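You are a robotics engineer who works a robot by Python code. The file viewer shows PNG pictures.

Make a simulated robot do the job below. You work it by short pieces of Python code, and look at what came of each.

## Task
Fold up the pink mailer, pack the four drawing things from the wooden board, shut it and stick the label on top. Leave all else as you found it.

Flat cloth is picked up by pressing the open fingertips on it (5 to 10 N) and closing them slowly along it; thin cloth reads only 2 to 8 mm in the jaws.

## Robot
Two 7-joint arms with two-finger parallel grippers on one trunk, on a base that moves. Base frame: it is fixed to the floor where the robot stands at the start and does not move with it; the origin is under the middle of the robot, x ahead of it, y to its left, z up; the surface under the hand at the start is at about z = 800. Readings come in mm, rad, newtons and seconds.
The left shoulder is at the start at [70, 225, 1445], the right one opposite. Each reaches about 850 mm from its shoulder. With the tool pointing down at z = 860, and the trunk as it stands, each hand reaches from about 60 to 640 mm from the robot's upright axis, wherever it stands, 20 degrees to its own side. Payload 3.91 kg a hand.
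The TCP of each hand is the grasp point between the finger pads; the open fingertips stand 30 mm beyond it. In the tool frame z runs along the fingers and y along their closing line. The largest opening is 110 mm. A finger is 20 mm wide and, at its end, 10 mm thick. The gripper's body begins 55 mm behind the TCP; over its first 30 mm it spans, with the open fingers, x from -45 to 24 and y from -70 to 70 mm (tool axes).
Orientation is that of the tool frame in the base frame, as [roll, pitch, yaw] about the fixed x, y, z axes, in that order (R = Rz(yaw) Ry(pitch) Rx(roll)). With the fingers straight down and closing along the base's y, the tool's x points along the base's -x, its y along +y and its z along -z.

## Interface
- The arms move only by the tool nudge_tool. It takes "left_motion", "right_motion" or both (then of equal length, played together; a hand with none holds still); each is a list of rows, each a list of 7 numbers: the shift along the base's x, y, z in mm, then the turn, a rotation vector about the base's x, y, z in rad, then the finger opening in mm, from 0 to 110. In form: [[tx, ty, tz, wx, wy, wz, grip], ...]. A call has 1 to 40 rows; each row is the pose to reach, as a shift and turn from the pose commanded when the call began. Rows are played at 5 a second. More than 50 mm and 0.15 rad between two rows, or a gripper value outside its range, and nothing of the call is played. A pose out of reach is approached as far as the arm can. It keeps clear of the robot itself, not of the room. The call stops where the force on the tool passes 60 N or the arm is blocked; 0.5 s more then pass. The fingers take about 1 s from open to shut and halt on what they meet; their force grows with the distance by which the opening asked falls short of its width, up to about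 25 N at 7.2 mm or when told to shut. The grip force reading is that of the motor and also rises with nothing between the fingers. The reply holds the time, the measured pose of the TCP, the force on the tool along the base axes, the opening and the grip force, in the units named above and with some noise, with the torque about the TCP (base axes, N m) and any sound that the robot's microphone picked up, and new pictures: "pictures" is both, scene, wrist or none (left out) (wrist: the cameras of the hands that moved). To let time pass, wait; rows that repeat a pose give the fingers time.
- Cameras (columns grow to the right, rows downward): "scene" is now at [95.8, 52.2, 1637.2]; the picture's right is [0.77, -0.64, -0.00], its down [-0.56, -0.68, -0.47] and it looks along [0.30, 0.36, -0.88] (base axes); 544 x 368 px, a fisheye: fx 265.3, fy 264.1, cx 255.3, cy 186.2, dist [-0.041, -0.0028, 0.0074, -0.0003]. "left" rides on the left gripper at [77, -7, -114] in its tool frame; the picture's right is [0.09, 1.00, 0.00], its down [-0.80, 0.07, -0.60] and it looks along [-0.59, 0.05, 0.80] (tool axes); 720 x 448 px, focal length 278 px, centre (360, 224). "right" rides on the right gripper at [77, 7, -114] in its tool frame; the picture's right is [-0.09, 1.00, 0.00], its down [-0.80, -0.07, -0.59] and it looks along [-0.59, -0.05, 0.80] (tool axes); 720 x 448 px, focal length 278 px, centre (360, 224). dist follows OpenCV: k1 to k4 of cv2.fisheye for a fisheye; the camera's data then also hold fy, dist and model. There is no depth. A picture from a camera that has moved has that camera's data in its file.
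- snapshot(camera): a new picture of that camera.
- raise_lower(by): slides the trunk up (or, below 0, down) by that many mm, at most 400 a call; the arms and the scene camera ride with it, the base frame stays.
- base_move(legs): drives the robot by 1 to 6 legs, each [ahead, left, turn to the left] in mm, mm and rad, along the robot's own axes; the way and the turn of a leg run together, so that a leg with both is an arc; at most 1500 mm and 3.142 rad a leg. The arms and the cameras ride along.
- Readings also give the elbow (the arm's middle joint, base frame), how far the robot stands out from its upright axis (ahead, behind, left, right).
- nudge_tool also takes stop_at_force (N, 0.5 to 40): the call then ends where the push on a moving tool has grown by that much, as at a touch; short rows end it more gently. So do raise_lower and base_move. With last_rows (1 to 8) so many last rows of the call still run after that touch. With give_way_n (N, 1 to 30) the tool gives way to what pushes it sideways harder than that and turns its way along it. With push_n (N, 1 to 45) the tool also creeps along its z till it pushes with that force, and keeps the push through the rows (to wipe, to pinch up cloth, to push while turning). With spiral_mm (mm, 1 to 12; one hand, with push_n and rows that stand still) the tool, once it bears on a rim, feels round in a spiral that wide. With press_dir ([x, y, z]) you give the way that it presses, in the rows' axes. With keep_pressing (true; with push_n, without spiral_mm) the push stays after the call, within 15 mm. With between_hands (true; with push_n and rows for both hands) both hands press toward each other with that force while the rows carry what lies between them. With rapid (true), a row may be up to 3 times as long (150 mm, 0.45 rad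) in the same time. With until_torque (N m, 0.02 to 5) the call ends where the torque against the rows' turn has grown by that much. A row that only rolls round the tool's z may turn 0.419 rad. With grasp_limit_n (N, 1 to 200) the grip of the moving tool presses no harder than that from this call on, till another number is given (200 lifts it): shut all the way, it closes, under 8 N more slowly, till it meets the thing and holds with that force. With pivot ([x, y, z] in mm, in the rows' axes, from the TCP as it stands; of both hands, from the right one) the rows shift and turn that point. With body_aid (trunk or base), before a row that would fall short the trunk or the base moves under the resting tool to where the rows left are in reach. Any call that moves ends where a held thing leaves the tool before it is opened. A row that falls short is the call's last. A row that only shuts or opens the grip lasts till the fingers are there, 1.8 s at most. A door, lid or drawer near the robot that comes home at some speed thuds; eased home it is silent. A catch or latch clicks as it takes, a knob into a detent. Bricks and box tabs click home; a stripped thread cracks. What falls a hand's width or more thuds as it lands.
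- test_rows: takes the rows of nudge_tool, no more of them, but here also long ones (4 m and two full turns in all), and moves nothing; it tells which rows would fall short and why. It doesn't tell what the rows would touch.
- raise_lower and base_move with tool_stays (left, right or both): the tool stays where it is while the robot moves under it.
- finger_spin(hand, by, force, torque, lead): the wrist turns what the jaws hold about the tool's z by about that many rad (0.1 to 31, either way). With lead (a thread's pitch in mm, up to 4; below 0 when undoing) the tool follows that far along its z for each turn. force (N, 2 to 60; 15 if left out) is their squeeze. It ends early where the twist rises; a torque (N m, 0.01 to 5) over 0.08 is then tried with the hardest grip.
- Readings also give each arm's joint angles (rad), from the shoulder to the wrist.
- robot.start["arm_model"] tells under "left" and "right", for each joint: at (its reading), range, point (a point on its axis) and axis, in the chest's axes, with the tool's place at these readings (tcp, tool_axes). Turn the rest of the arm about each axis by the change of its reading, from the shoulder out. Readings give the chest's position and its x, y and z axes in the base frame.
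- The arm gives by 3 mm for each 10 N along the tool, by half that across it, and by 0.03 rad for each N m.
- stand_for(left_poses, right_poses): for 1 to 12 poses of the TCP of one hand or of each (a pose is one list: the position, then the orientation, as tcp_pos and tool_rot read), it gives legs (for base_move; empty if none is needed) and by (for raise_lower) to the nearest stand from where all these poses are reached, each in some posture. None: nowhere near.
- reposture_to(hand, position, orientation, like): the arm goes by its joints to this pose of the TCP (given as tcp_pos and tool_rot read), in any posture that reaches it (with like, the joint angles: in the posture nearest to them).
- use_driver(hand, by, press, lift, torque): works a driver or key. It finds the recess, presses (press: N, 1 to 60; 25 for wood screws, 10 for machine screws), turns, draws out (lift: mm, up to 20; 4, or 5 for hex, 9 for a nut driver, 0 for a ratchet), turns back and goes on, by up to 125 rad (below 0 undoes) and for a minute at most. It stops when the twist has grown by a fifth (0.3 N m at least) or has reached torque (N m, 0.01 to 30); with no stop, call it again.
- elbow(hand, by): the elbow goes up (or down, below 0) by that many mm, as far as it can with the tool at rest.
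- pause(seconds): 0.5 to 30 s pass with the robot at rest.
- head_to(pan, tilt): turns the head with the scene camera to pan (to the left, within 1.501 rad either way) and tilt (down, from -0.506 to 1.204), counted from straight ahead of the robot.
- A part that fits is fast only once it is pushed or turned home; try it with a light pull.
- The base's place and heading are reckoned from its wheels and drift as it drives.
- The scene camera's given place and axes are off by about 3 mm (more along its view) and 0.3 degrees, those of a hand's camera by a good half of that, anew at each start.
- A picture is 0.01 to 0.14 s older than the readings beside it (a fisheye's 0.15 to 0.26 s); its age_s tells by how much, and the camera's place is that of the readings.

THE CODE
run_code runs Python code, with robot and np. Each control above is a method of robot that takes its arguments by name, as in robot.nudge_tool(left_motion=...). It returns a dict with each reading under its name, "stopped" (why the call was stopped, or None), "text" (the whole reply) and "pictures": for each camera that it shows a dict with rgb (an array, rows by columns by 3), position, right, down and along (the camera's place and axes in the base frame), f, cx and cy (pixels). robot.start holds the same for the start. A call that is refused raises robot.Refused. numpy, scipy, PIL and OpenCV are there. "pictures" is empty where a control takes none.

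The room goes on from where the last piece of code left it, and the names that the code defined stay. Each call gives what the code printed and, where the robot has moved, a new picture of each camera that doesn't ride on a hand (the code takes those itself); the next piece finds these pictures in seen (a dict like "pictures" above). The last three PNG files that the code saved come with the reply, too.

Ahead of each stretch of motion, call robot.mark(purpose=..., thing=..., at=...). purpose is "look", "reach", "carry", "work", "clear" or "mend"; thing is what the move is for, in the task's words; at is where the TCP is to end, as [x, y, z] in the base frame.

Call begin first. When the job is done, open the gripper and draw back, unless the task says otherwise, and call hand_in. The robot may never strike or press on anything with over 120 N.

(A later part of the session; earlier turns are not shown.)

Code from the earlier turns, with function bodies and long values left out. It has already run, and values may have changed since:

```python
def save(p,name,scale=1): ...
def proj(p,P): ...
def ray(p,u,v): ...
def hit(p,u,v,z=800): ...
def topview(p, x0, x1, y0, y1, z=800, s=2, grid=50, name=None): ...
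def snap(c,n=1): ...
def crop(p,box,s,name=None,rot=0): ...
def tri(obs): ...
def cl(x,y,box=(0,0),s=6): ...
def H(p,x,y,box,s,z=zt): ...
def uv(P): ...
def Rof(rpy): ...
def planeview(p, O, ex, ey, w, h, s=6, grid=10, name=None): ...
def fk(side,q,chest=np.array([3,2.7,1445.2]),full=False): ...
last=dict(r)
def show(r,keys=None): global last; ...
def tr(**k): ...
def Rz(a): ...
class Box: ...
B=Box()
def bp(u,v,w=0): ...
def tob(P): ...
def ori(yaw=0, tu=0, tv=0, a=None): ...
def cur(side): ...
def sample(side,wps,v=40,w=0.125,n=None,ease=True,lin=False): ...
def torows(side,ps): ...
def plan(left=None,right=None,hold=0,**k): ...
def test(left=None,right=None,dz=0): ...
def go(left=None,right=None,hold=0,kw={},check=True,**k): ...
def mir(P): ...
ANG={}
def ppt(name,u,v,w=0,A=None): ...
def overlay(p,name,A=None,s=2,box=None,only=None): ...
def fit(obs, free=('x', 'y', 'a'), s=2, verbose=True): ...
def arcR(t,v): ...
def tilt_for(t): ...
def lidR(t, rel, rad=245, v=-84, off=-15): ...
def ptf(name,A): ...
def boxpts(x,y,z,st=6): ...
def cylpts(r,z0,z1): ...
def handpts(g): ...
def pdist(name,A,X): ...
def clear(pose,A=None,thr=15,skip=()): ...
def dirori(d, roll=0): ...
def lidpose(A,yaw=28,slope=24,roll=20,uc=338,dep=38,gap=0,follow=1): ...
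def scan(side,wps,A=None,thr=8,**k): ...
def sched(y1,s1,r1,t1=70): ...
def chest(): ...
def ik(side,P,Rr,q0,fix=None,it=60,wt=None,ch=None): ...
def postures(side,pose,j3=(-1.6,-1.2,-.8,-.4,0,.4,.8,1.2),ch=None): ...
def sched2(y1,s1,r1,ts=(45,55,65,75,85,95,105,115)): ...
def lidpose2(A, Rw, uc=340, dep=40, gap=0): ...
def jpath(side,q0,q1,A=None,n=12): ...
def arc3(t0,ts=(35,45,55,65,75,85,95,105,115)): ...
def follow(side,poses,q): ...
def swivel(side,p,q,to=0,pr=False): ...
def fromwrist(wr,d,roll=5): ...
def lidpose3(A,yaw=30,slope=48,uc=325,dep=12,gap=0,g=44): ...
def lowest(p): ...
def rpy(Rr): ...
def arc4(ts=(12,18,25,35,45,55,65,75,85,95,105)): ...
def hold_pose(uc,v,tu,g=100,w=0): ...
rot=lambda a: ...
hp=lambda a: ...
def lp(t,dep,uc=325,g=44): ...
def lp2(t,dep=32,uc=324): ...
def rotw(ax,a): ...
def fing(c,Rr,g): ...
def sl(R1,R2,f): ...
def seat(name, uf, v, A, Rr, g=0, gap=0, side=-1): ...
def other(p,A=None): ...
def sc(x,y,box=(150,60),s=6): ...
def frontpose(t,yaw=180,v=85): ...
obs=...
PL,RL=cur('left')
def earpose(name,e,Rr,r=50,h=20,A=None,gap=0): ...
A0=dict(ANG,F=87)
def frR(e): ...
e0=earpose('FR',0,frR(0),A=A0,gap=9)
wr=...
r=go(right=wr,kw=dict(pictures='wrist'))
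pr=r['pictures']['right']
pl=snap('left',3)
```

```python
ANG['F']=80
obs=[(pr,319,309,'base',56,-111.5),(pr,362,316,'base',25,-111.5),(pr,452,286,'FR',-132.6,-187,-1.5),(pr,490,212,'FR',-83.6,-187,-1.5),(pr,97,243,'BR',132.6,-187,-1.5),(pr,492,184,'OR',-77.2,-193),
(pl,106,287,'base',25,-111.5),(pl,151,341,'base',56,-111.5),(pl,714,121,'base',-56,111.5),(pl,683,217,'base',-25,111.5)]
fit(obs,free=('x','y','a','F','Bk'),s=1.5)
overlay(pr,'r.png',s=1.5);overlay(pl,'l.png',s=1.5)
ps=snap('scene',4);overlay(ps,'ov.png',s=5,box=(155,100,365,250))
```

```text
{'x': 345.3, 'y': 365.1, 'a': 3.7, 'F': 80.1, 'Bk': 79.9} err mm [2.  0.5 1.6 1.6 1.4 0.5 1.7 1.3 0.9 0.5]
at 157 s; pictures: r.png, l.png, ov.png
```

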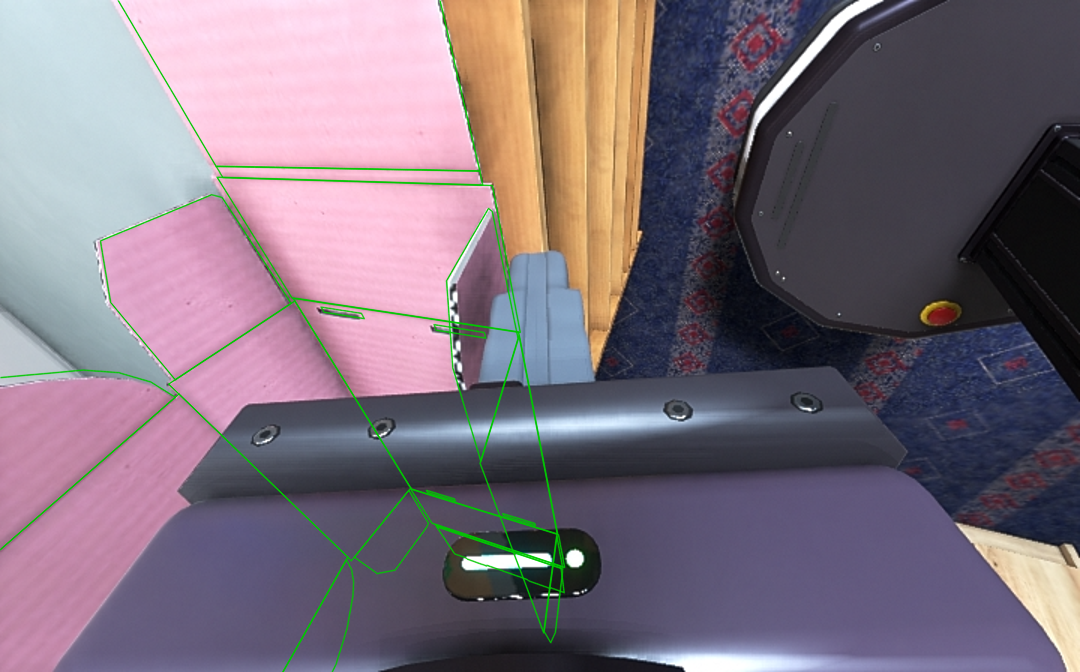

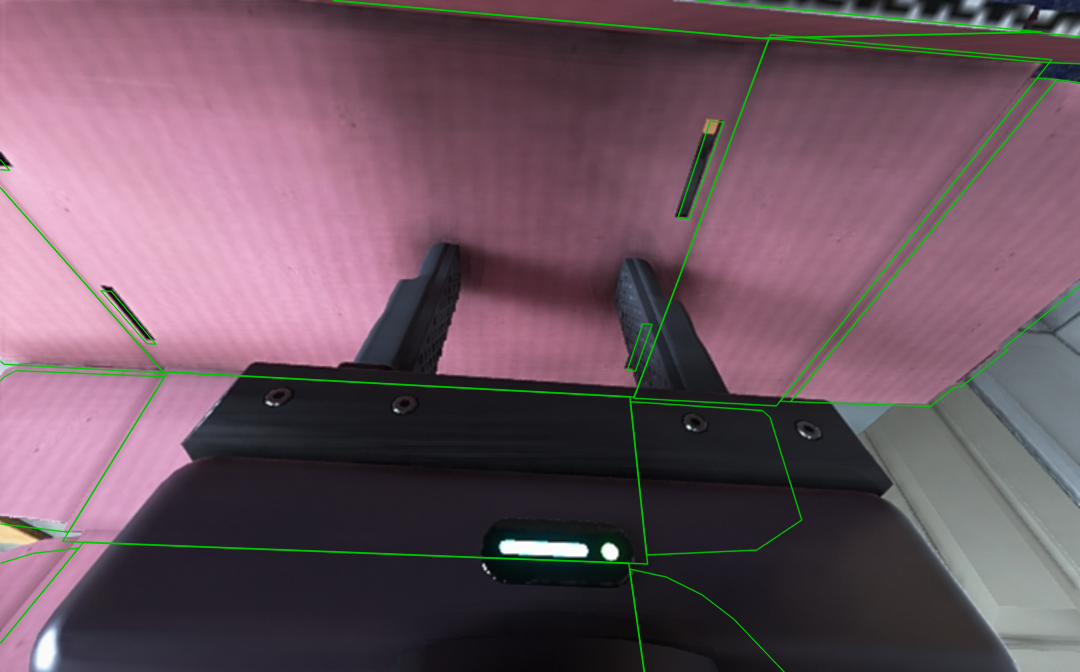

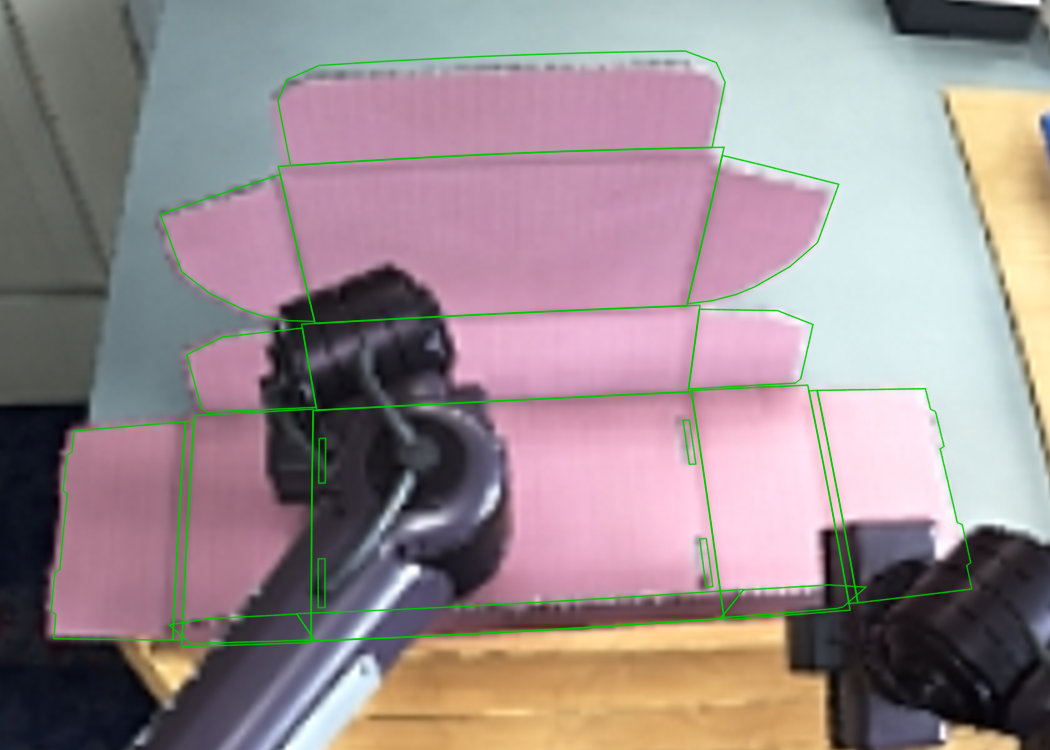

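```python
ANG['F']=80.5;ANG['Bk']=82
def frA(e): return dict(ANG,F=80.5+np.interp(e,[0,40,90,160],[2,3,0,-3]))
frp=lambda e:earpose('FR',e,frR(e),A=frA(e))
es=(5,30,60,90,120,145,162)
for e in es:
    pz=frp(e);print(e,tob(pz[0]).round(),clear(pz,dict(frA(e),FR=e),15))
print(tr(**plan(right=[frp(e) for e in es],v=22)))
def brA(e): return dict(ANG,FR=80,Bk=82+np.interp(e,[0,40,90,160],[2,3,0,-3]))
for yaw in (90,45,0):
  print('yaw',yaw)
  def brR(e): return ori(yaw,np.interp(e,[0,60,90,162],[-8,5,15,32]),np.interp(e,[0,60,90,162],[50,42,32,12]))
  for e in (-12,0,30,60,90,120,145,162):
    pz=earpose('BR',e,brR(e),r=54,h=24,A=brA(e));print(e,tob(pz[0]).round(),clear(pz,dict(brA(e),BR=e),18,skip=('OR','base')))
```

```text
5 [ -85. -175.   16.] {'fing-FR': 0.0}
30 [ -64. -170.   19.] {'fing-FR': 0.0, 'fing-OR': 14.8}
60 [ -45. -152.   22.] {'fing-FR': 0.0}
90 [ -30. -128.   25.] {'fing-FR': 0.4}
120 [ -28. -102.   25.] {'fing-FR': 0.0}
145 [-42. -86.  22.] {'fing-FR': 0.0}
162 [-55. -78.  20.] {'fing-F': 14.9, 'fing-FR': 0.0}
every row is in reach
yaw 90
-12 [ 101. -161.   29.] {'fing-BR': 0.0}
0 [  90. -169.   23.] {'fing-BR': 0.0}
30 [  62. -170.   19.] {'fing-BR': 0.0}
60 [  42. -153.   23.] {'fing-BR': 0.0, 'body-DR': 12.1}
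90 [  35. -127.   28.] {'fing-BR': 0.4, 'body-DR': 1.0}
120 [ 26. -99.  25.] {'fing-FR': 6.2, 'fing-BR': 0.0, 'body-F': 17.5, 'body-FR': 0.4}
145 [ 41. -82.  23.] {'fing-BR': 0.0, 'body-FR': 0.0}
162 [ 55. -74.  21.] {'fing-Bk': 16.2, 'fing-BR': 0.0, 'body-FR': 3.1, 'body-lid': 16.7, 'body-DR': 16.2}
yaw 45
-12 [ 106. -166.   22.] {'fing-BR': 0.0}
0 [  94. -168.   23.] {'fing-BR': 0.0, 'body-DR': 15.2}
30 [  67. -162.   27.] {'fing-BR': 0.0, 'body-DR': 9.3}
60 [  33. -154.   20.] {'fing-BR': 0.0}
90 [  26. -129.   24.] {'fing-FR': 17.1, 'fing-BR': 0.0}
120 [  32. -102.   26.] {'fing-FR': 12.2, 'fing-BR': 0.0, 'body-FR': 9.8, 'body-DR': 6.3}
145 [ 37. -73.  23.] {'fing-BR': 0.3, 'body-DR': 15.6}
162 [ 51. -66.  20.] {'fing-BR': 0.0, 'body-lid': 11.0, 'body-DR': 11.5, 'cam-FR': 14.0}
yaw 0
-12 [ 103. -162.   27.] {'fing-BR': 0.0}
0 [  92. -169.   22.] {'fing-BR': 0.3}
30 [  64. -169.   20.] {'fing-BR': 0.0, 'body-DR': 11.6}
60 [  44. -151.   24.] {'fing-BR': 0.0, 'body-DR': 0.9}
90 [  36. -126.   30.] {'fing-BR': 0.0}
120 [ 24. -97.  25.] {'fing-FR': 9.2, 'fing-BR': 0.0, 'body-FR': 14.8}
145 [ 39. -80.  23.] {'fing-BR': 0.0, 'body-FR': 7.1}
162 [ 54. -72.  20.] {'fing-Bk': 17.9, 'fing-BR': 0.1, 'body-FR': 7.6, 'cam-F': 6.6, 'cam-FR': 8.2}
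at 157 s; pictures: scene
```

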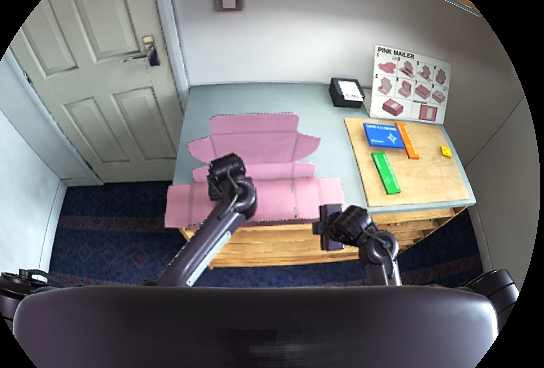

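```python
pe=frp(162)
robot.mark(purpose='work',thing='front right ear of the pink mailer',at=list(map(float,pe[0]-30*pe[1][:,2])))
r=go(right=[frp(e) for e in es],v=18,kw=dict(pictures='wrist'))
pr=r['pictures']['right'];pl=snap('left',3)
A=dict(frA(162),FR=162)
overlay(pr,'r.png',A=A,s=1.5);overlay(pl,'l.png',A=A,s=1.5)
```

```text
rows 10
t 162.4 stopped: None
left [342.7, 431.3, 833.8] [-3.142, 0.149, -3.094] F [0.4, 3.8, 18.8] T [0.12, 0.07, 0.01] open 60.0 0.2 q [0.147, -0.061, -0.611, 1.503, 1.023, -1.504, -0.372] elb [11.1, 562.5, 1011.7]
right [301.3, 277.0, 850.5] [2.973, 0.266, -1.529] F [0.4, -0.4, 1.2] T [0.03, 0.0, -0.04] open 0.1 20.2 q [1.077, 0.599, -1.539, 1.518, -1.211, -0.086, 0.784] elb [179.4, -11.0, 1180.2]
  > right joints allow a turn about the tool's z of: [2.269, -4.189]
  tip right [-54.4 -77.2  18.7]
at 162 s; pictures: scene, r.png, l.png
```

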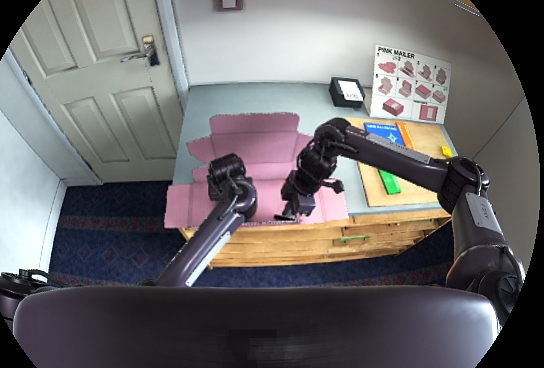

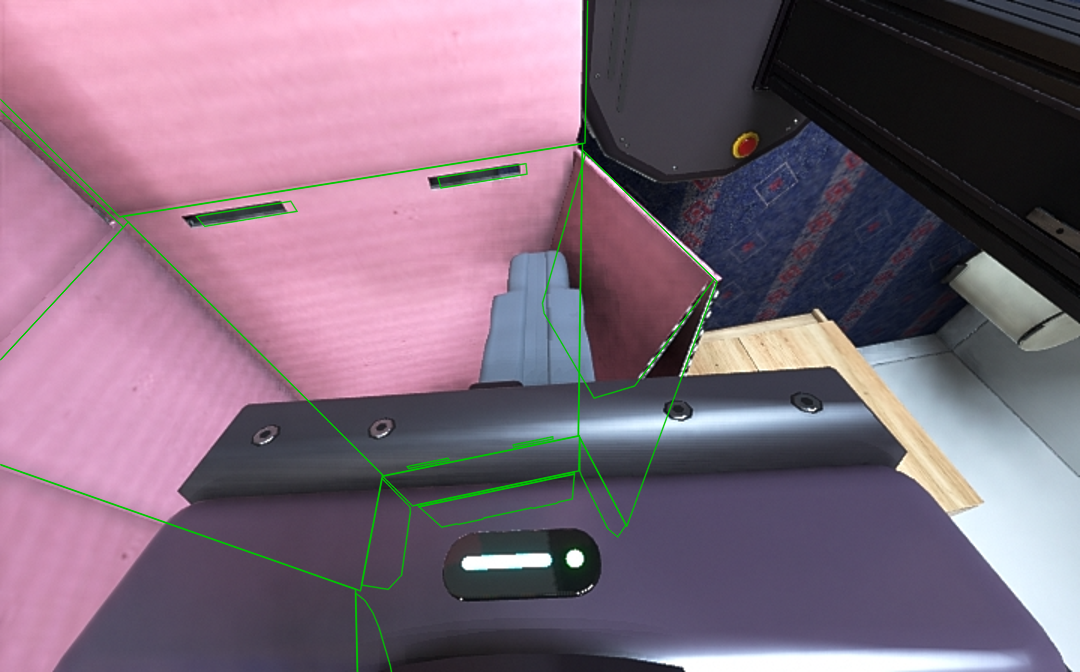

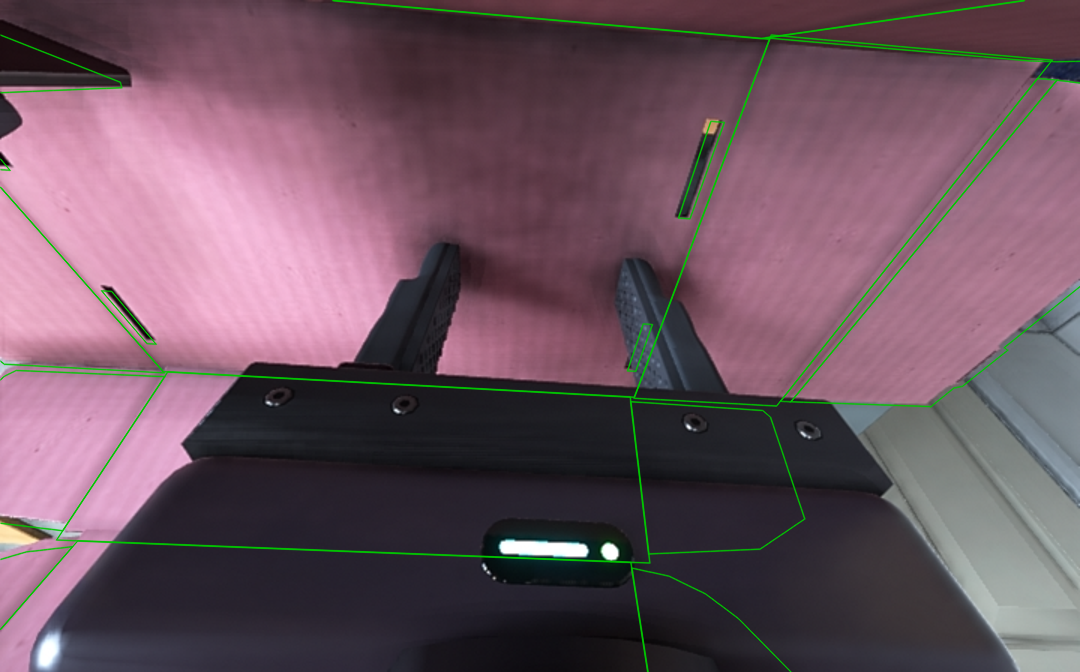

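```python
def minclear(pz,A,skip):
    P,Rr,g=pz[:3];m=99
    for part,X in handpts(g).items():
        X=X@Rr.T+P-30*Rr[:,2]
        for n in ('lid','DR','DL','tuck','F','FR','FL','Bk','BR','BL','OR','IR','OL','IL'):
            if part=='fing' and n in skip: continue
            m=min(m,pdist(n,A,X))
    return m
for e in (-10,0,30,60,90,120,145,162):
    A=dict(brA(e),BR=e);res=[]
    for yaw in (0,30,60,90):
        for tu in (-20,-10,0,10,20,30):
            for tv in (0,15,30,45,55):
                Rr=ori(yaw,tu,tv);n=-(Rz(B.a)@ptf('BR',A)[0])[:,2]
                if Rr[:,2]@n>-.12: continue
                pz=earpose('BR',e,Rr,r=54,h=24,A=brA(e))
                res.append((round(minclear(pz,A,('BR','OR','Bk','FR')),0),yaw,tu,tv))
    res.sort(reverse=True)
    print(e,[[x for x in res if x[1]==y][:3] for y in (0,30,60,90)])
```

```text
-10 [[(np.float64(30.0), 0, -20, 30), (np.float64(1.0), 0, -20, 15), (np.float64(0.0), 0, -20, 0)], [(np.float64(6.0), 30, -20, 30), (np.float64(2.0), 30, -20, 15), (np.float64(0.0), 30, -20, 0)], [(np.float64(5.0), 60, -20, 30), (np.float64(0.0), 60, -20, 15), (np.float64(0.0), 60, -20, 0)], [(np.float64(0.0), 90, -20, 30), (np.float64(0.0), 90, -20, 15), (np.float64(0.0), 90, -20, 0)]]
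0 [[(np.float64(27.0), 0, -20, 45), (np.float64(26.0), 0, -20, 55), (np.float64(21.0), 0, -20, 30)], [(np.float64(26.0), 30, -20, 55), (np.float64(25.0), 30, -20, 45), (np.float64(2.0), 30, -20, 30)], [(np.float64(28.0), 60, -20, 55), (np.float64(14.0), 60, -20, 45), (np.float64(0.0), 60, -20, 30)], [(np.float64(37.0), 90, -20, 55), (np.float64(23.0), 90, -20, 45), (np.float64(7.0), 90, -20, 30)]]
30 [[(np.float64(11.0), 0, 0, 55), (np.float64(11.0), 0, -20, 45), (np.float64(10.0), 0, 10, 45)], [(np.float64(22.0), 30, -20, 55), (np.float64(18.0), 30, 10, 55), (np.float64(17.0), 30, -10, 55)], [(np.float64(34.0), 60, 10, 55), (np.float64(32.0), 60, 0, 55), (np.float64(26.0), 60, 10, 45)], [(np.float64(23.0), 90, 10, 45), (np.float64(23.0), 90, 0, 45), (np.float64(22.0), 90, -10, 45)]]
60 [[(np.float64(38.0), 0, 30, 30), (np.float64(22.0), 0, 20, 45), (np.float64(21.0), 0, 20, 30)], [(np.float64(37.0), 30, 20, 45), (np.float64(32.0), 30, 20, 30), (np.float64(28.0), 30, 30, 45)], [(np.float64(32.0), 60, 20, 45), (np.float64(32.0), 60, 10, 45), (np.float64(32.0), 60, 0, 45)], [(np.float64(34.0), 90, 10, 55), (np.float64(33.0), 90, 0, 55), (np.float64(32.0), 90, -10, 55)]]
90 [[(np.float64(32.0), 0, 20, 30), (np.float64(30.0), 0, 20, 15), (np.float64(28.0), 0, 20, 45)], [(np.float64(32.0), 30, 10, 45), (np.float64(28.0), 30, 20, 45), (np.float64(28.0), 30, 0, 45)], [(np.float64(29.0), 60, 20, 45), (np.float64(24.0), 60, 0, 55), (np.float64(22.0), 60, 10, 45)], [(np.float64(18.0), 90, 30, 45), (np.float64(15.0), 90, 20, 55), (np.float64(15.0), 90, 20, 15)]]
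120 [[(np.float64(32.0), 0, 10, 15), (np.float64(32.0), 0, 10, 0), (np.float64(28.0), 0, 10, 30)], [(np.float64(23.0), 30, 10, 45), (np.float64(21.0), 30, 30, 0), (np.float64(15.0), 30, 0, 45)], [(np.float64(14.0), 60, 30, 0), (np.float64(13.0), 60, 10, 55), (np.float64(10.0), 60, 0, 55)], [(np.float64(11.0), 90, 20, 0), (np.float64(6.0), 90, 20, 45), (np.float64(6.0), 90, 10, 55)]]
145 [[(np.float64(30.0), 0, 20, 0), (np.float64(19.0), 0, 10, 45), (np.float64(19.0), 0, 10, 30)], [(np.float64(20.0), 30, 30, 0), (np.float64(17.0), 30, 30, 15), (np.float64(13.0), 30, 10, 55)], [(np.float64(12.0), 60, 30, 15), (np.float64(12.0), 60, 30, 0), (np.float64(0.0), 60, 30, 55)], [(np.float64(12.0), 90, 30, 0), (np.float64(9.0), 90, 20, 0), (np.float64(0.0), 90, 30, 55)]]
162 [[(np.float64(22.0), 0, 20, 0), (np.float64(20.0), 0, 20, 30), (np.float64(20.0), 0, 20, 15)], [(np.float64(15.0), 30, 30, 0), (np.float64(10.0), 30, 30, 30), (np.float64(9.0), 30, 30, 15)], [(np.float64(6.0), 60, 30, 15), (np.float64(6.0), 60, 30, 0), (np.float64(3.0), 60, 30, 30)], [(np.float64(14.0), 90, 30, 0), (np.float64(1.0), 90, 30, 15), (np.float64(0.0), 90, 30, 55)]]
at 162 s; pictures: none, as the robot has not moved
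```

```python
E=[-12,0,30,60,90,120,145,162]
def brR(e): return ori(np.interp(e,E,[15,15,15,12,5,0,0,0]),np.interp(e,E,[-15,-14,0,15,18,15,18,20]),np.interp(e,E,[46,46,48,44,30,17,12,10]))
brp=lambda e:earpose('BR',e,brR(e),r=54,h=np.interp(e,[0,60,120],[30,30,22]),A=brA(e))
for e in E:
    pz=brp(e);print(e,tob(pz[0]).round(),clear(pz,dict(brA(e),BR=e),20))
b0=brp(-12)
w1=[frp(140)+(15,),frp(110)+(18,),earpose('FR',75,ori(75,0,22),A=ANG)+(22,),(bp(-10,-190,32),ori(55,-5,32),0),(bp(55,-218,36),ori(30,-12,42),0),(bp(98,-205,36),b0[1],0,25),b0+(20,)]
scan('right',w1,A=dict(ANG,FR=80),thr=14)
m=plan(right=w1);print(len(m['right_motion']),tr(**m))
m=plan(right=w1+[brp(e)+(20,) for e in E[1:]]);print(len(m['right_motion']),tr(**m))
print(follow('right',sample('right',w1),last['right_joint angles']))
```

```text
-12 [ 104. -170.   22.] {'fing-BR': 0.1}
0 [  93. -172.   23.] {'fing-BR': 0.0, 'fing-OR': 18.1}
30 [  66. -167.   28.] {'fing-BR': 0.0, 'fing-OR': 19.2, 'body-DR': 7.4}
60 [  46. -150.   33.] {'fing-BR': 0.0}
90 [  28. -125.   30.] {'fing-FR': 19.6, 'fing-BR': 0.0}
120 [ 23. -98.  25.] {'fing-base': 19.2, 'fing-FR': 15.5, 'fing-BR': 0.0}
145 [ 38. -80.  23.] {'fing-base': 17.8, 'fing-BR': 0.0}
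162 [ 52. -72.  21.] {'fing-base': 15.5, 'fing-Bk': 18.4, 'fing-BR': 0.0}
  row 2 [-38. -89.  23.] {'fing-FR': 7.7}
  row 3 [ -27. -103.   25.] {'fing-FR': 0.0}
  row 4 [ -26. -117.   25.] {'fing-FR': 0.0}
  row 5 [ -32. -129.   24.] {'fing-FR': 0.0}
  row 6 [ -35. -141.   24.] {'fing-FR': 5.3}
  row 17 [ 100. -198.   34.] {'fing-BR': 8.5}
  row 18 [ 103. -180.   27.] {'fing-BR': 8.5}
  row 19 [ 104. -170.   22.] {'fing-BR': 10.1}
19 right hand would fall short: row 19 (row 19: the arm is stretched; short by 12.0 mm and 0.0 rad; the last pose is in reach with the trunk moved by -150.0 mm; with body_aid the robot looks for a place from which the rows are in reach)
29 every row is in reach
(array([ 1.04903459e+00,  1.53967996e-01, -2.36000074e+00,  3.49100000e-02,
        1.40243103e-03,  1.55147654e+00,  2.46468300e+00]), np.float64(0.020186097001760925))
at 162 s; pictures: scene
```

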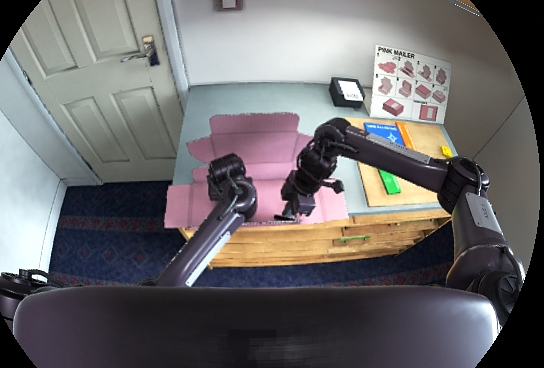

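```python
def brR(e): return ori(np.interp(e,E,[70,70,60,45,22,3,0,0]),np.interp(e,E,[-3,-3,4,14,15,13,18,20]),np.interp(e,E,[54,54,53,46,38,20,12,10]))
brp=lambda e:earpose('BR',e,brR(e),r=52,h=np.interp(e,[0,60,120],[30,30,22]),A=brA(e))
for e in (-12,0,15,30,45,60,75,90,105,120,145,162):
    pz=brp(e);print(e,tob(pz[0]).round(),clear(pz,dict(brA(e),BR=e),20))
b0=(bp(108,-168,27),brR(0),0)
w1=[frp(140)+(15,),frp(110)+(18,),earpose('FR',75,ori(85,0,22),A=ANG)+(22,),(bp(-15,-190,32),ori(80,0,35),0),(bp(55,-218,36),ori(74,0,47),0),(bp(103,-206,36),b0[1],0,25),b0+(20,)]
scan('right',w1,A=dict(ANG,FR=80),thr=14)
m=plan(right=w1);print(len(m['right_motion']),tr(**m))
m=plan(right=w1+[brp(e)+(20,) for e in E[1:]]);print(len(m['right_motion']),tr(**m))
print(follow('right',sample('right',w1),last['right_joint angles']))
```

```text
-12 [ 104. -161.   33.] {'fing-BR': 0.0}
0 [  93. -163.   34.] {'fing-BR': 0.0}
15 [  80. -163.   36.] {'fing-BR': 0.0}
30 [  68. -159.   36.] {'fing-BR': 0.0}
45 [  51. -158.   30.] {'fing-BR': 0.0, 'fing-OR': 19.9}
60 [  36. -153.   25.] {'fing-BR': 0.0, 'fing-OR': 15.1}
75 [  28. -140.   25.] {'fing-BR': 0.0, 'fing-OR': 15.1}
90 [  23. -127.   25.] {'fing-FR': 15.1, 'fing-BR': 0.0, 'fing-OR': 15.4}
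105 [  22. -113.   25.] {'fing-base': 18.1, 'fing-FR': 13.7, 'fing-BR': 0.0, 'fing-OR': 17.3}
120 [  25. -100.   24.] {'fing-base': 18.6, 'fing-FR': 19.8, 'fing-BR': 0.0}
145 [ 39. -82.  23.] {'fing-base': 17.6, 'fing-BR': 0.0}
162 [ 53. -74.  20.] {'fing-base': 15.3, 'fing-Bk': 17.8, 'fing-BR': 0.0}
  row 2 [-38. -90.  23.] {'fing-FR': 7.3}
  row 3 [ -26. -104.   25.] {'fing-FR': 0.0}
  row 4 [ -29. -119.   25.] {'fing-FR': 0.0}
  row 5 [ -41. -136.   24.] {'fing-FR': 1.1}
  row 13 [ 107. -179.   30.] {'fing-BR': 11.4}
  row 14 [ 108. -168.   27.] {'fing-BR': 9.7}
14 every row is in reach
27 every row is in reach
(array([ 1.1119131 ,  0.25397923, -2.02611016,  0.21595238, -0.67692028,
        1.33264136,  0.73402547]), np.float64(2.2010578848710234e-05))
at 162 s; pictures: scene
```

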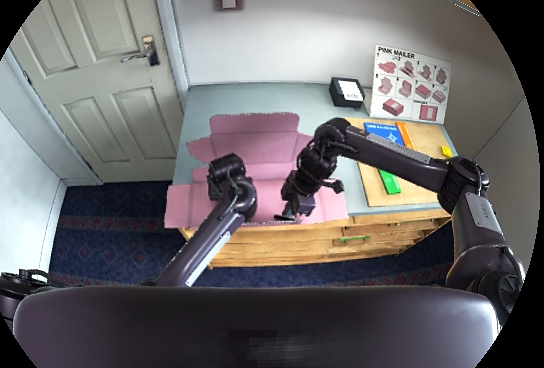

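```python
def brR(e): return ori(np.interp(e,E,[70,70,60,45,22,3,0,0]),np.interp(e,E,[4,4,7,14,15,13,18,20]),np.interp(e,E,[54,54,53,46,38,20,12,10]))
b0=(bp(107,-168,29),brR(0),0)
w1=[frp(140)+(15,),frp(110)+(18,),earpose('FR',75,ori(85,0,22),A=ANG)+(22,),(bp(-15,-190,32),ori(80,2,35),0),(bp(55,-218,36),ori(74,4,47),0),(bp(102,-206,36),b0[1],0,25),b0+(20,)]
print(follow('right',sample('right',w1),last['right_joint angles']))
r=robot.pause(seconds=3.5);show(r)
robot.mark(purpose='reach',thing='back right ear of the pink mailer',at=list(map(float,b0[0]-30*b0[1][:,2])))
r=go(right=w1,kw=dict(pictures='wrist'))
ANG['FR']=80
pr=r['pictures']['right'];ps=snap('scene',4)
overlay(pr,'r.png',s=1.5);overlay(ps,'ov.png',s=5,box=(155,100,365,250))
```

```text
(array([ 1.09372133,  0.42847988, -1.65835027,  0.47103363, -0.91856954,
        0.98600092,  0.44302487]), np.float64(5.6304318066498366e-05))
t 165.9 stopped: None
left [342.7, 431.2, 833.8] [-3.142, 0.149, -3.094] F [-0.4, 3.4, 18.2] T [0.12, 0.12, 0.02] open 60.0 0.1 q [0.147, -0.061, -0.613, 1.503, 1.023, -1.504, -0.37] elb [11.1, 562.5, 1011.7]
right [300.3, 276.6, 850.2] [2.973, 0.266, -1.529] F [1.4, 0.4, 1.0] T [0.03, 0.01, -0.02] open 0.1 19.5 q [1.075, 0.602, -1.538, 1.524, -1.21, -0.087, 0.784] elb [180.6, -12.0, 1182.4]
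rows 14
t 169.8 stopped: None
left [342.1, 431.0, 833.3] [-3.142, 0.149, -3.094] F [0.2, 3.7, 17.2] T [0.1, 0.1, -0.01] open 60.0 0.6 q [0.143, -0.063, -0.609, 1.501, 1.021, -1.501, -0.372] elb [9.3, 563.3, 1010.9]
right [461.0, 179.7, 849.6] [2.786, 0.888, -2.026] F [0.3, -0.5, -0.4] T [-0.02, 0.01, 0.0] open 0.1 19.3 q [1.086, 0.461, -1.616, 0.52, -0.942, 0.939, 0.426] elb [198.0, 26.2, 1178.1]
  > right joints allow a turn about the tool's z of: [2.793, -4.887]
  tip right [ 105.3 -168.3   28.6]
at 170 s; pictures: scene, r.png, ov.png
```

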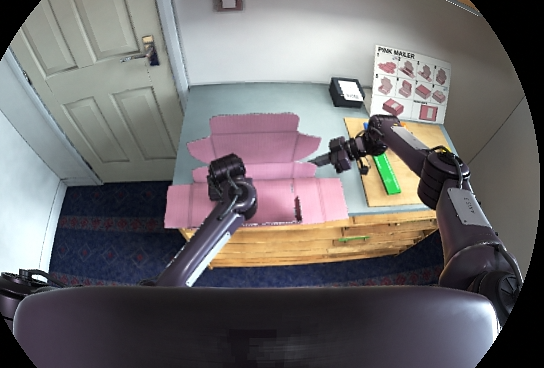

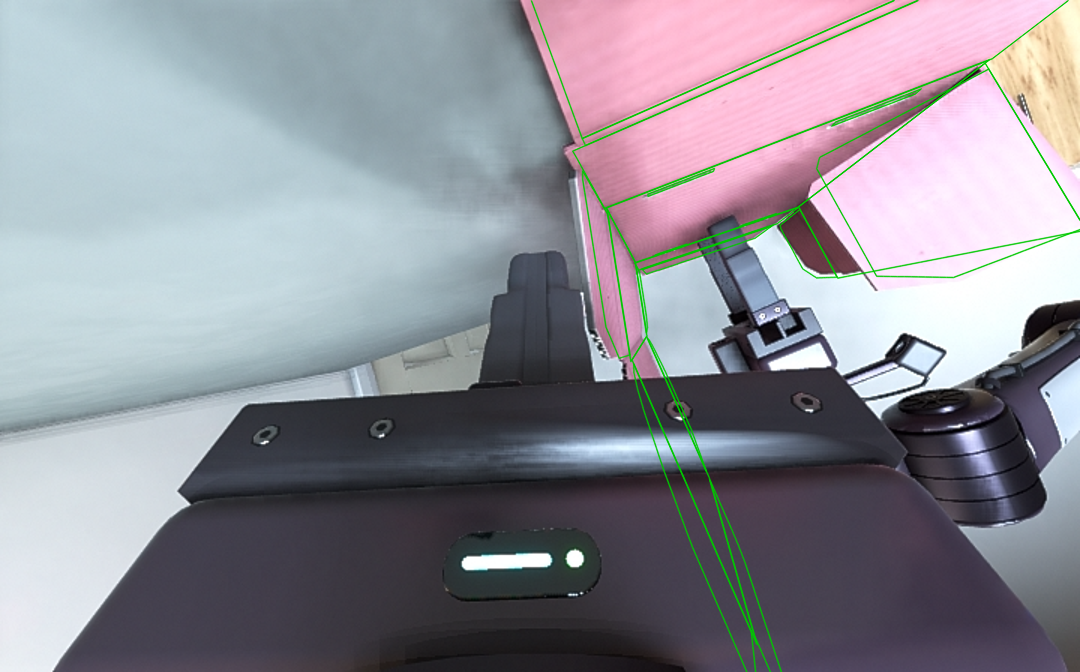

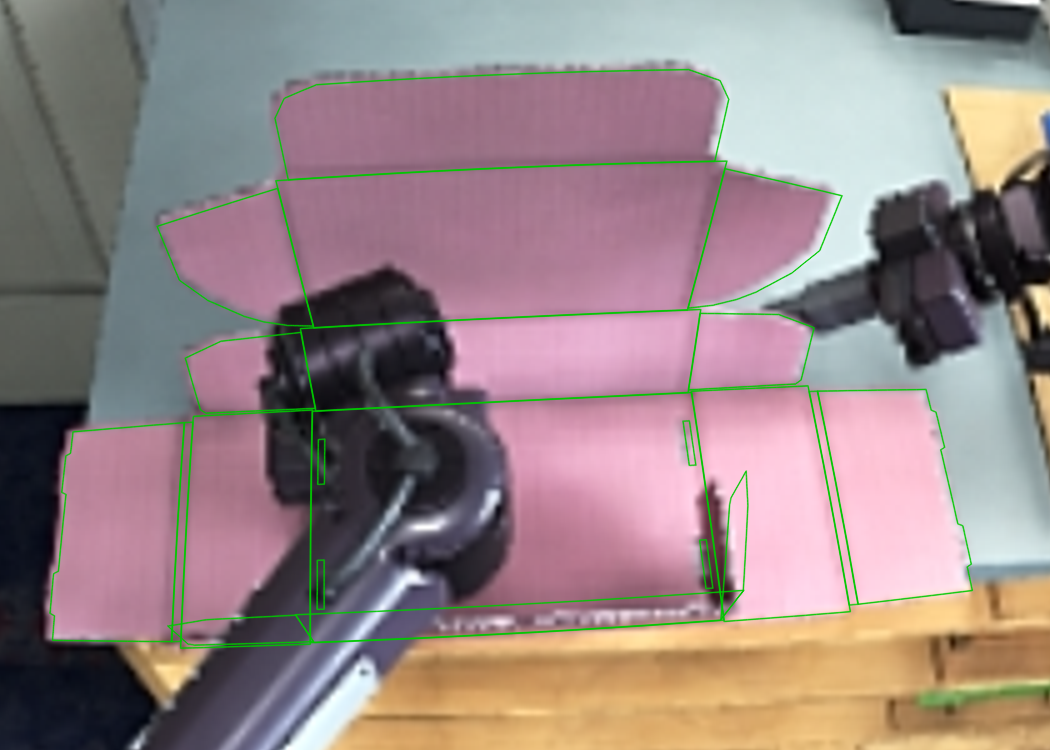

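```python
crop(pr,(480,20,720,220),5,'c.png')
crop(ps,(230,170,320,235),12,'c2.png')
pl=snap('left',3);overlay(pl,'l.png',s=1.5)
```

```text
at 170 s; pictures: c.png, c2.png, l.png
```

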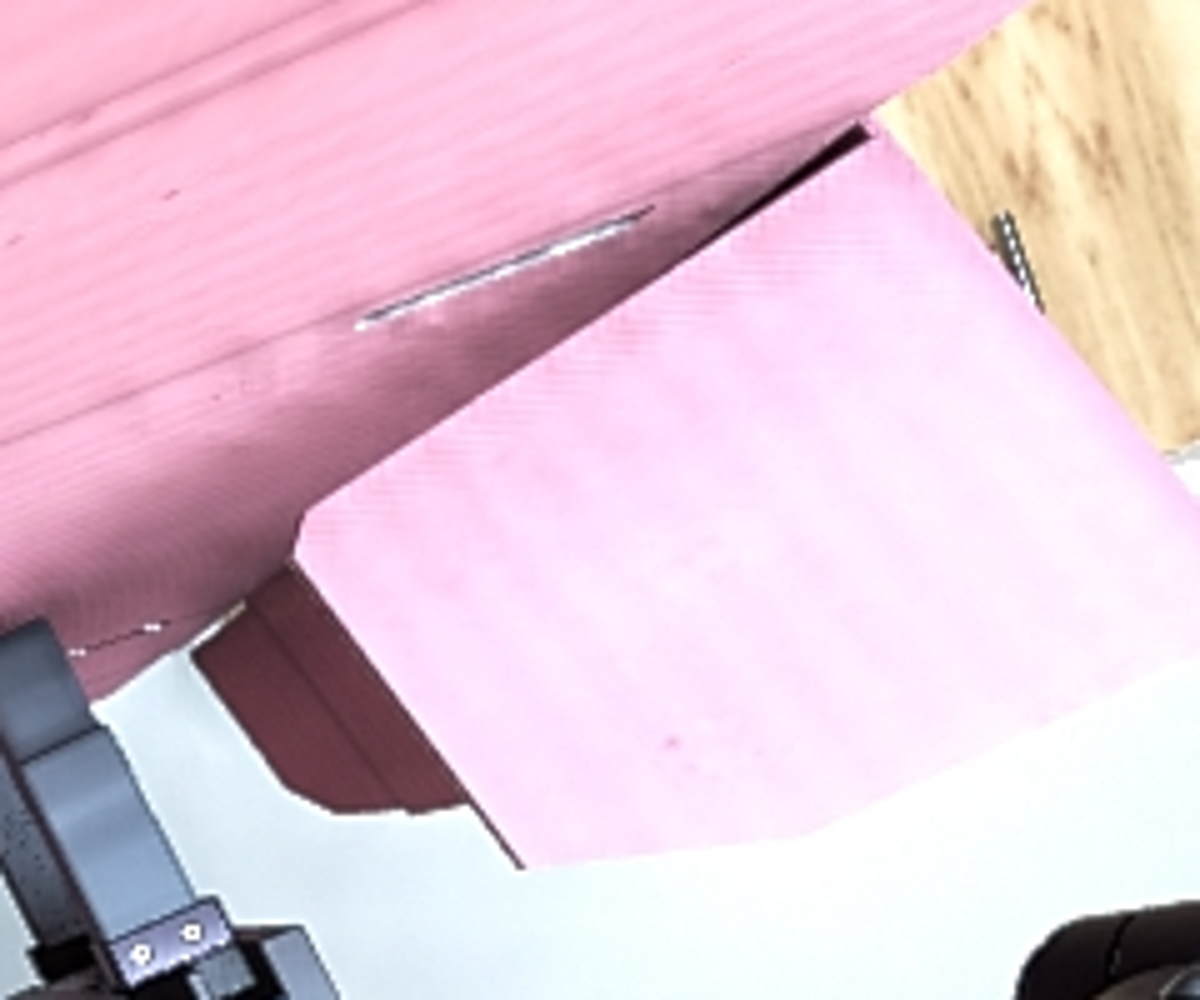

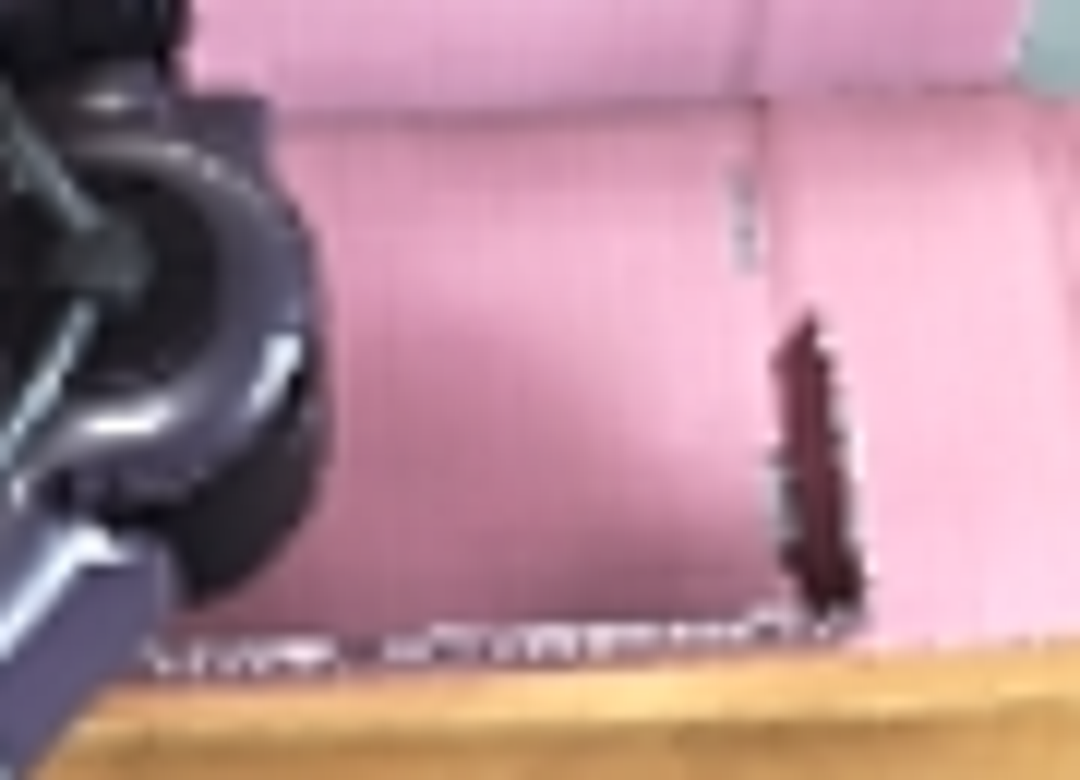

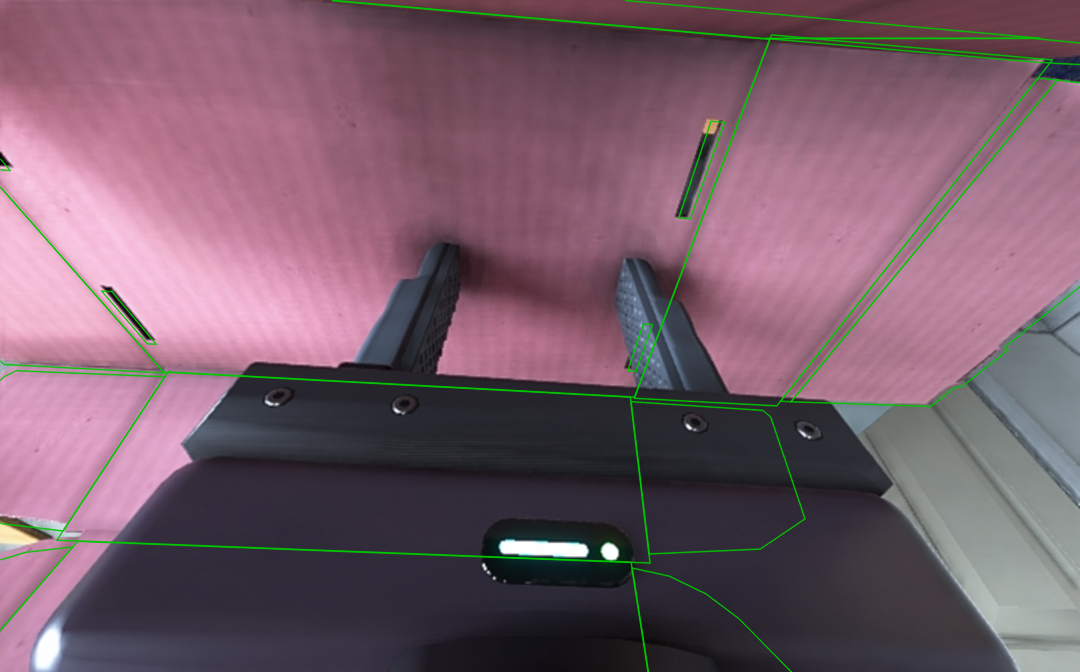

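```python
def cp(p,x,y,box,s,*a): return (p,(box[0]+x/s),(box[1]+y/s),*a)
bx=(480,20);bs=(230,170)
obs=[cp(pr,525,868,bx,5,'FR',-132.6,-187,-3),cp(pr,294,553,bx,5,'FR',-83.6,-187,-3),cp(pr,303,512,bx,5,'FR',-80,-184,-3),cp(pr,805,833,bx,5,'FR',-145.5,-163,-3),
cp(ps,815,315,bs,12,'FR',-132.6,-187,-1.5),cp(ps,780,355,bs,12,'FR',-80,-184,-1.5),cp(ps,865,620,bs,12,'F',-150,-115.3,-1.5),cp(ps,420,650,bs,12,'F',-150,-25,-1.5),cp(pr,412,813,bx,5,'F',-150,115.3,0),
cp(pr,358,326,bx,5,'base',-25,-111.5),cp(pr,650,208,bx,5,'base',-56,-111.5)]
fit(obs,free=('F','FR'),s=1)
Rr,t=ptf('FR',ANG);Rw=Rz(B.a)@Rr
planeview(pr,ppt('FR',-76.3,-115.3,-3),Rw@[0,-1,0],Rw@[1,0,0],(-10,90),(-85,15),s=8,name='c.png');
```

```text
{'F': 74.7, 'FR': 96.6} err mm [ 1.   0.9  0.9  0.9  1.6  2.9  5.  10.7  1.9  2.5  0.9]
at 170 s; pictures: c.png
```

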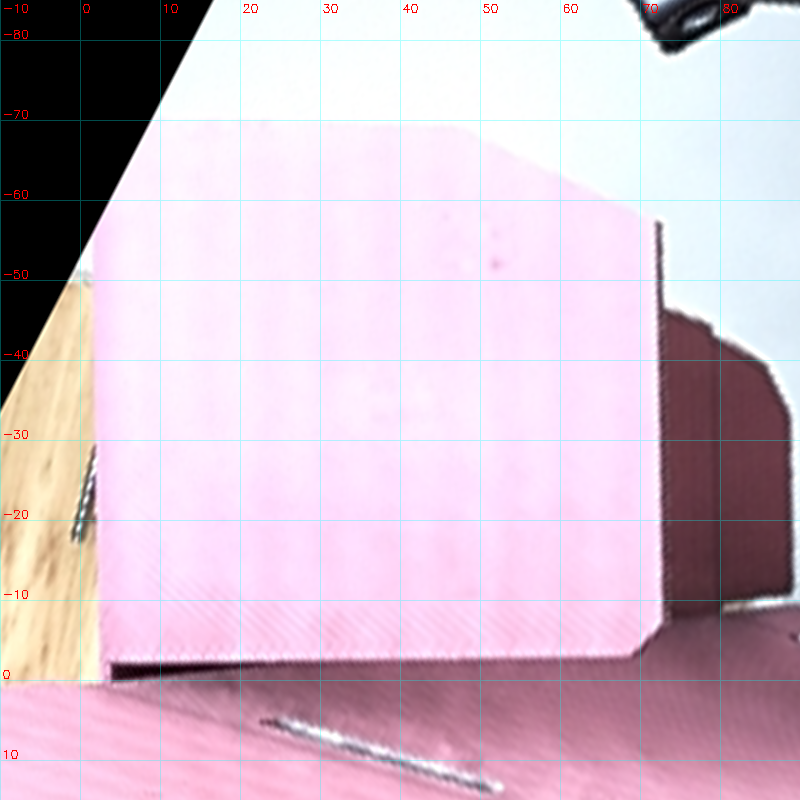

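```python
ANG['F']=74.7;ANG['FR']=96.6;ANG['Bk']=81
def brA(e): return dict(ANG,Bk=81+np.interp(e,[0,40,90,160],[2,3,0,-3]))
E2=[0,30,60,90,120,140,156]
brp=lambda e:earpose('BR',e,brR(e),r=52,h=np.interp(e,[0,60,120],[30,30,20]),A=brA(e))
for e in E2:
    pz=brp(e);print(e,tob(pz[0]).round(),clear(pz,dict(brA(e),BR=e),16))
pe=brp(156)
robot.mark(purpose='work',thing='back right ear of the pink mailer',at=list(map(float,pe[0]-30*pe[1][:,2])))
r=go(right=[brp(e) for e in E2],v=18,kw=dict(pictures='wrist'))
pr=r['pictures']['right'];ps=snap('scene',4)
A=dict(brA(156),BR=156)
overlay(pr,'r.png',A=A,s=1.5);overlay(ps,'ov.png',A=A,s=5,box=(155,100,365,250))
```

```text
0 [  94. -164.   35.] {'fing-BR': 0.0}
30 [  68. -160.   37.] {'fing-BR': 0.0}
60 [  37. -153.   26.] {'fing-BR': 0.0, 'fing-OR': 15.8}
90 [  24. -127.   25.] {'fing-BR': 0.0, 'fing-OR': 15.3}
120 [  25. -100.   23.] {'fing-BR': 0.0}
140 [ 36. -85.  22.] {'fing-BR': 0.0}
156 [ 48. -77.  20.] {'fing-base': 14.6, 'fing-BR': 0.0}
rows 15
t 173.8 stopped: None
left [341.9, 430.8, 833.3] [-3.141, 0.149, -3.097] F [-0.2, 2.1, 17.9] T [0.12, 0.11, -0.1] open 60.0 0.2 q [0.145, -0.065, -0.607, 1.499, 1.018, -1.501, -0.374] elb [7.9, 561.1, 1017.6]
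right [388.8, 285.7, 852.5] [2.946, 0.336, -3.107] F [-0.9, -0.5, 1.5] T [0.0, -0.01, 0.05] open 0.1 20.0 q [0.677, 0.576, -1.052, 1.562, -0.972, -0.721, 1.925] elb [125.2, -5.4, 1110.3]
  > right joints allow a turn about the tool's z of: [2.793, -5.76]
  tip right [ 48.2 -76.5  21.4]
at 174 s; pictures: scene, r.png, ov.png
```

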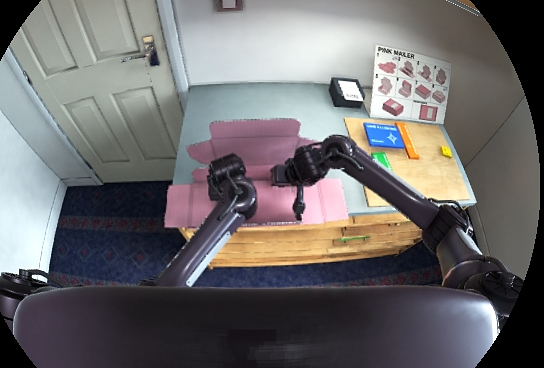

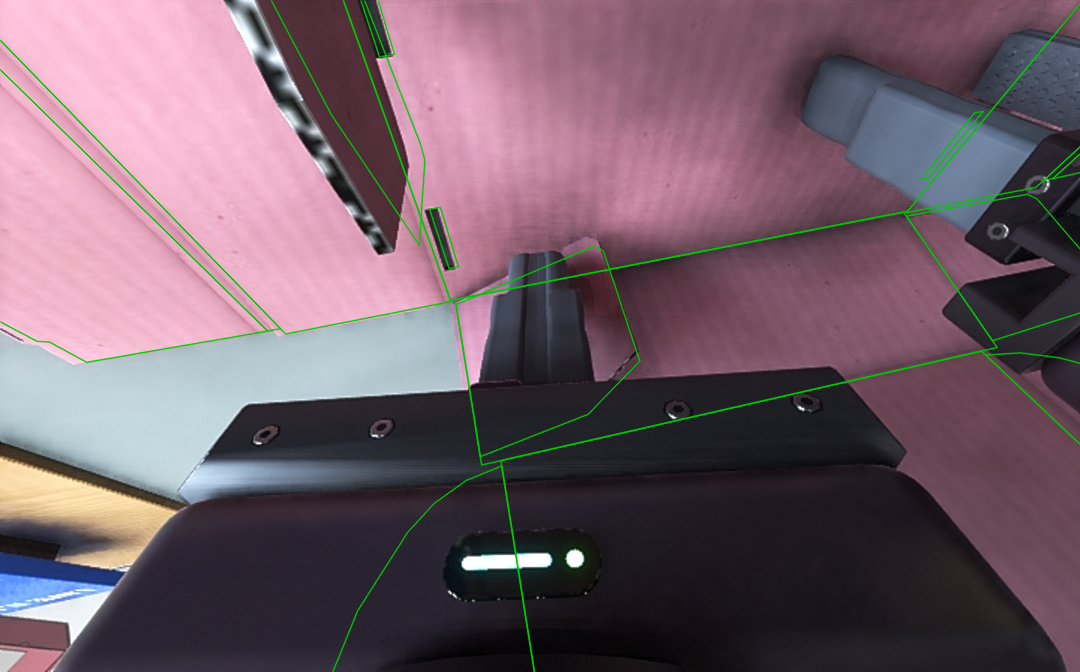

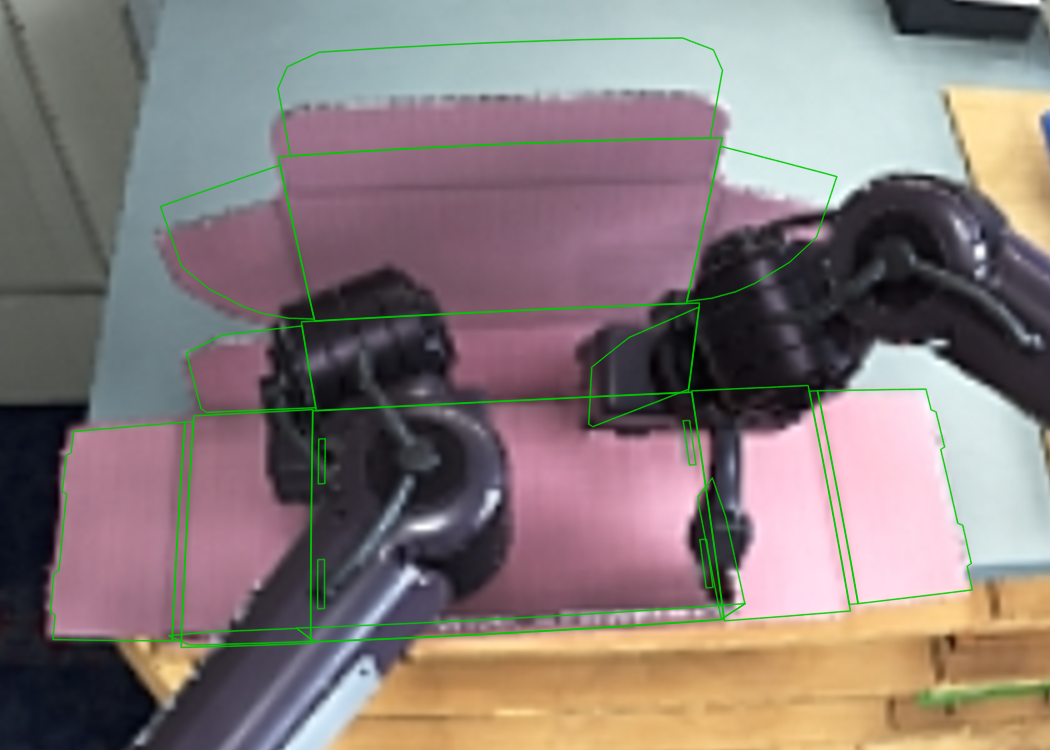

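```python
ANG['BR']=150
obs=[(pr,598,240,'BR',83.6,-187,-3),(pr,636,352,'BR',132.6,-187,-3),(pr,384,252,'FR',-132.6,-187,-1.5),(pr,408,165,'FR',-83.6,-187,0),(pr,433,208,'base',25,-111.5),(pr,449,268,'base',56,-111.5),
(ps,(155+728/5)*1.5,(100+181/5)*1.5,'lid',303.6,-107.5),(ps,(155+273/5)*1.5,(100+201/5)*1.5,'lid',303.6,107.5),(ps,(155+690/5)*1.5,(100+92/5)*1.5,'tuck',375,-80),(ps,(155+500/5)*1.5,(100+626/5)*1.5,'F',-150,-7)]
fit(obs,free=('Bk','BR','FR','F'),s=1.5)
overlay(pr,'r.png',s=1.5)
```

```text
{'Bk': 84.8, 'BR': 157.5, 'FR': 93.4, 'F': 72.1} err mm [ 1.1  3.   0.7  0.4  0.7  2.   1.8  1.7  1.9 18.5]
at 174 s; pictures: r.png
```

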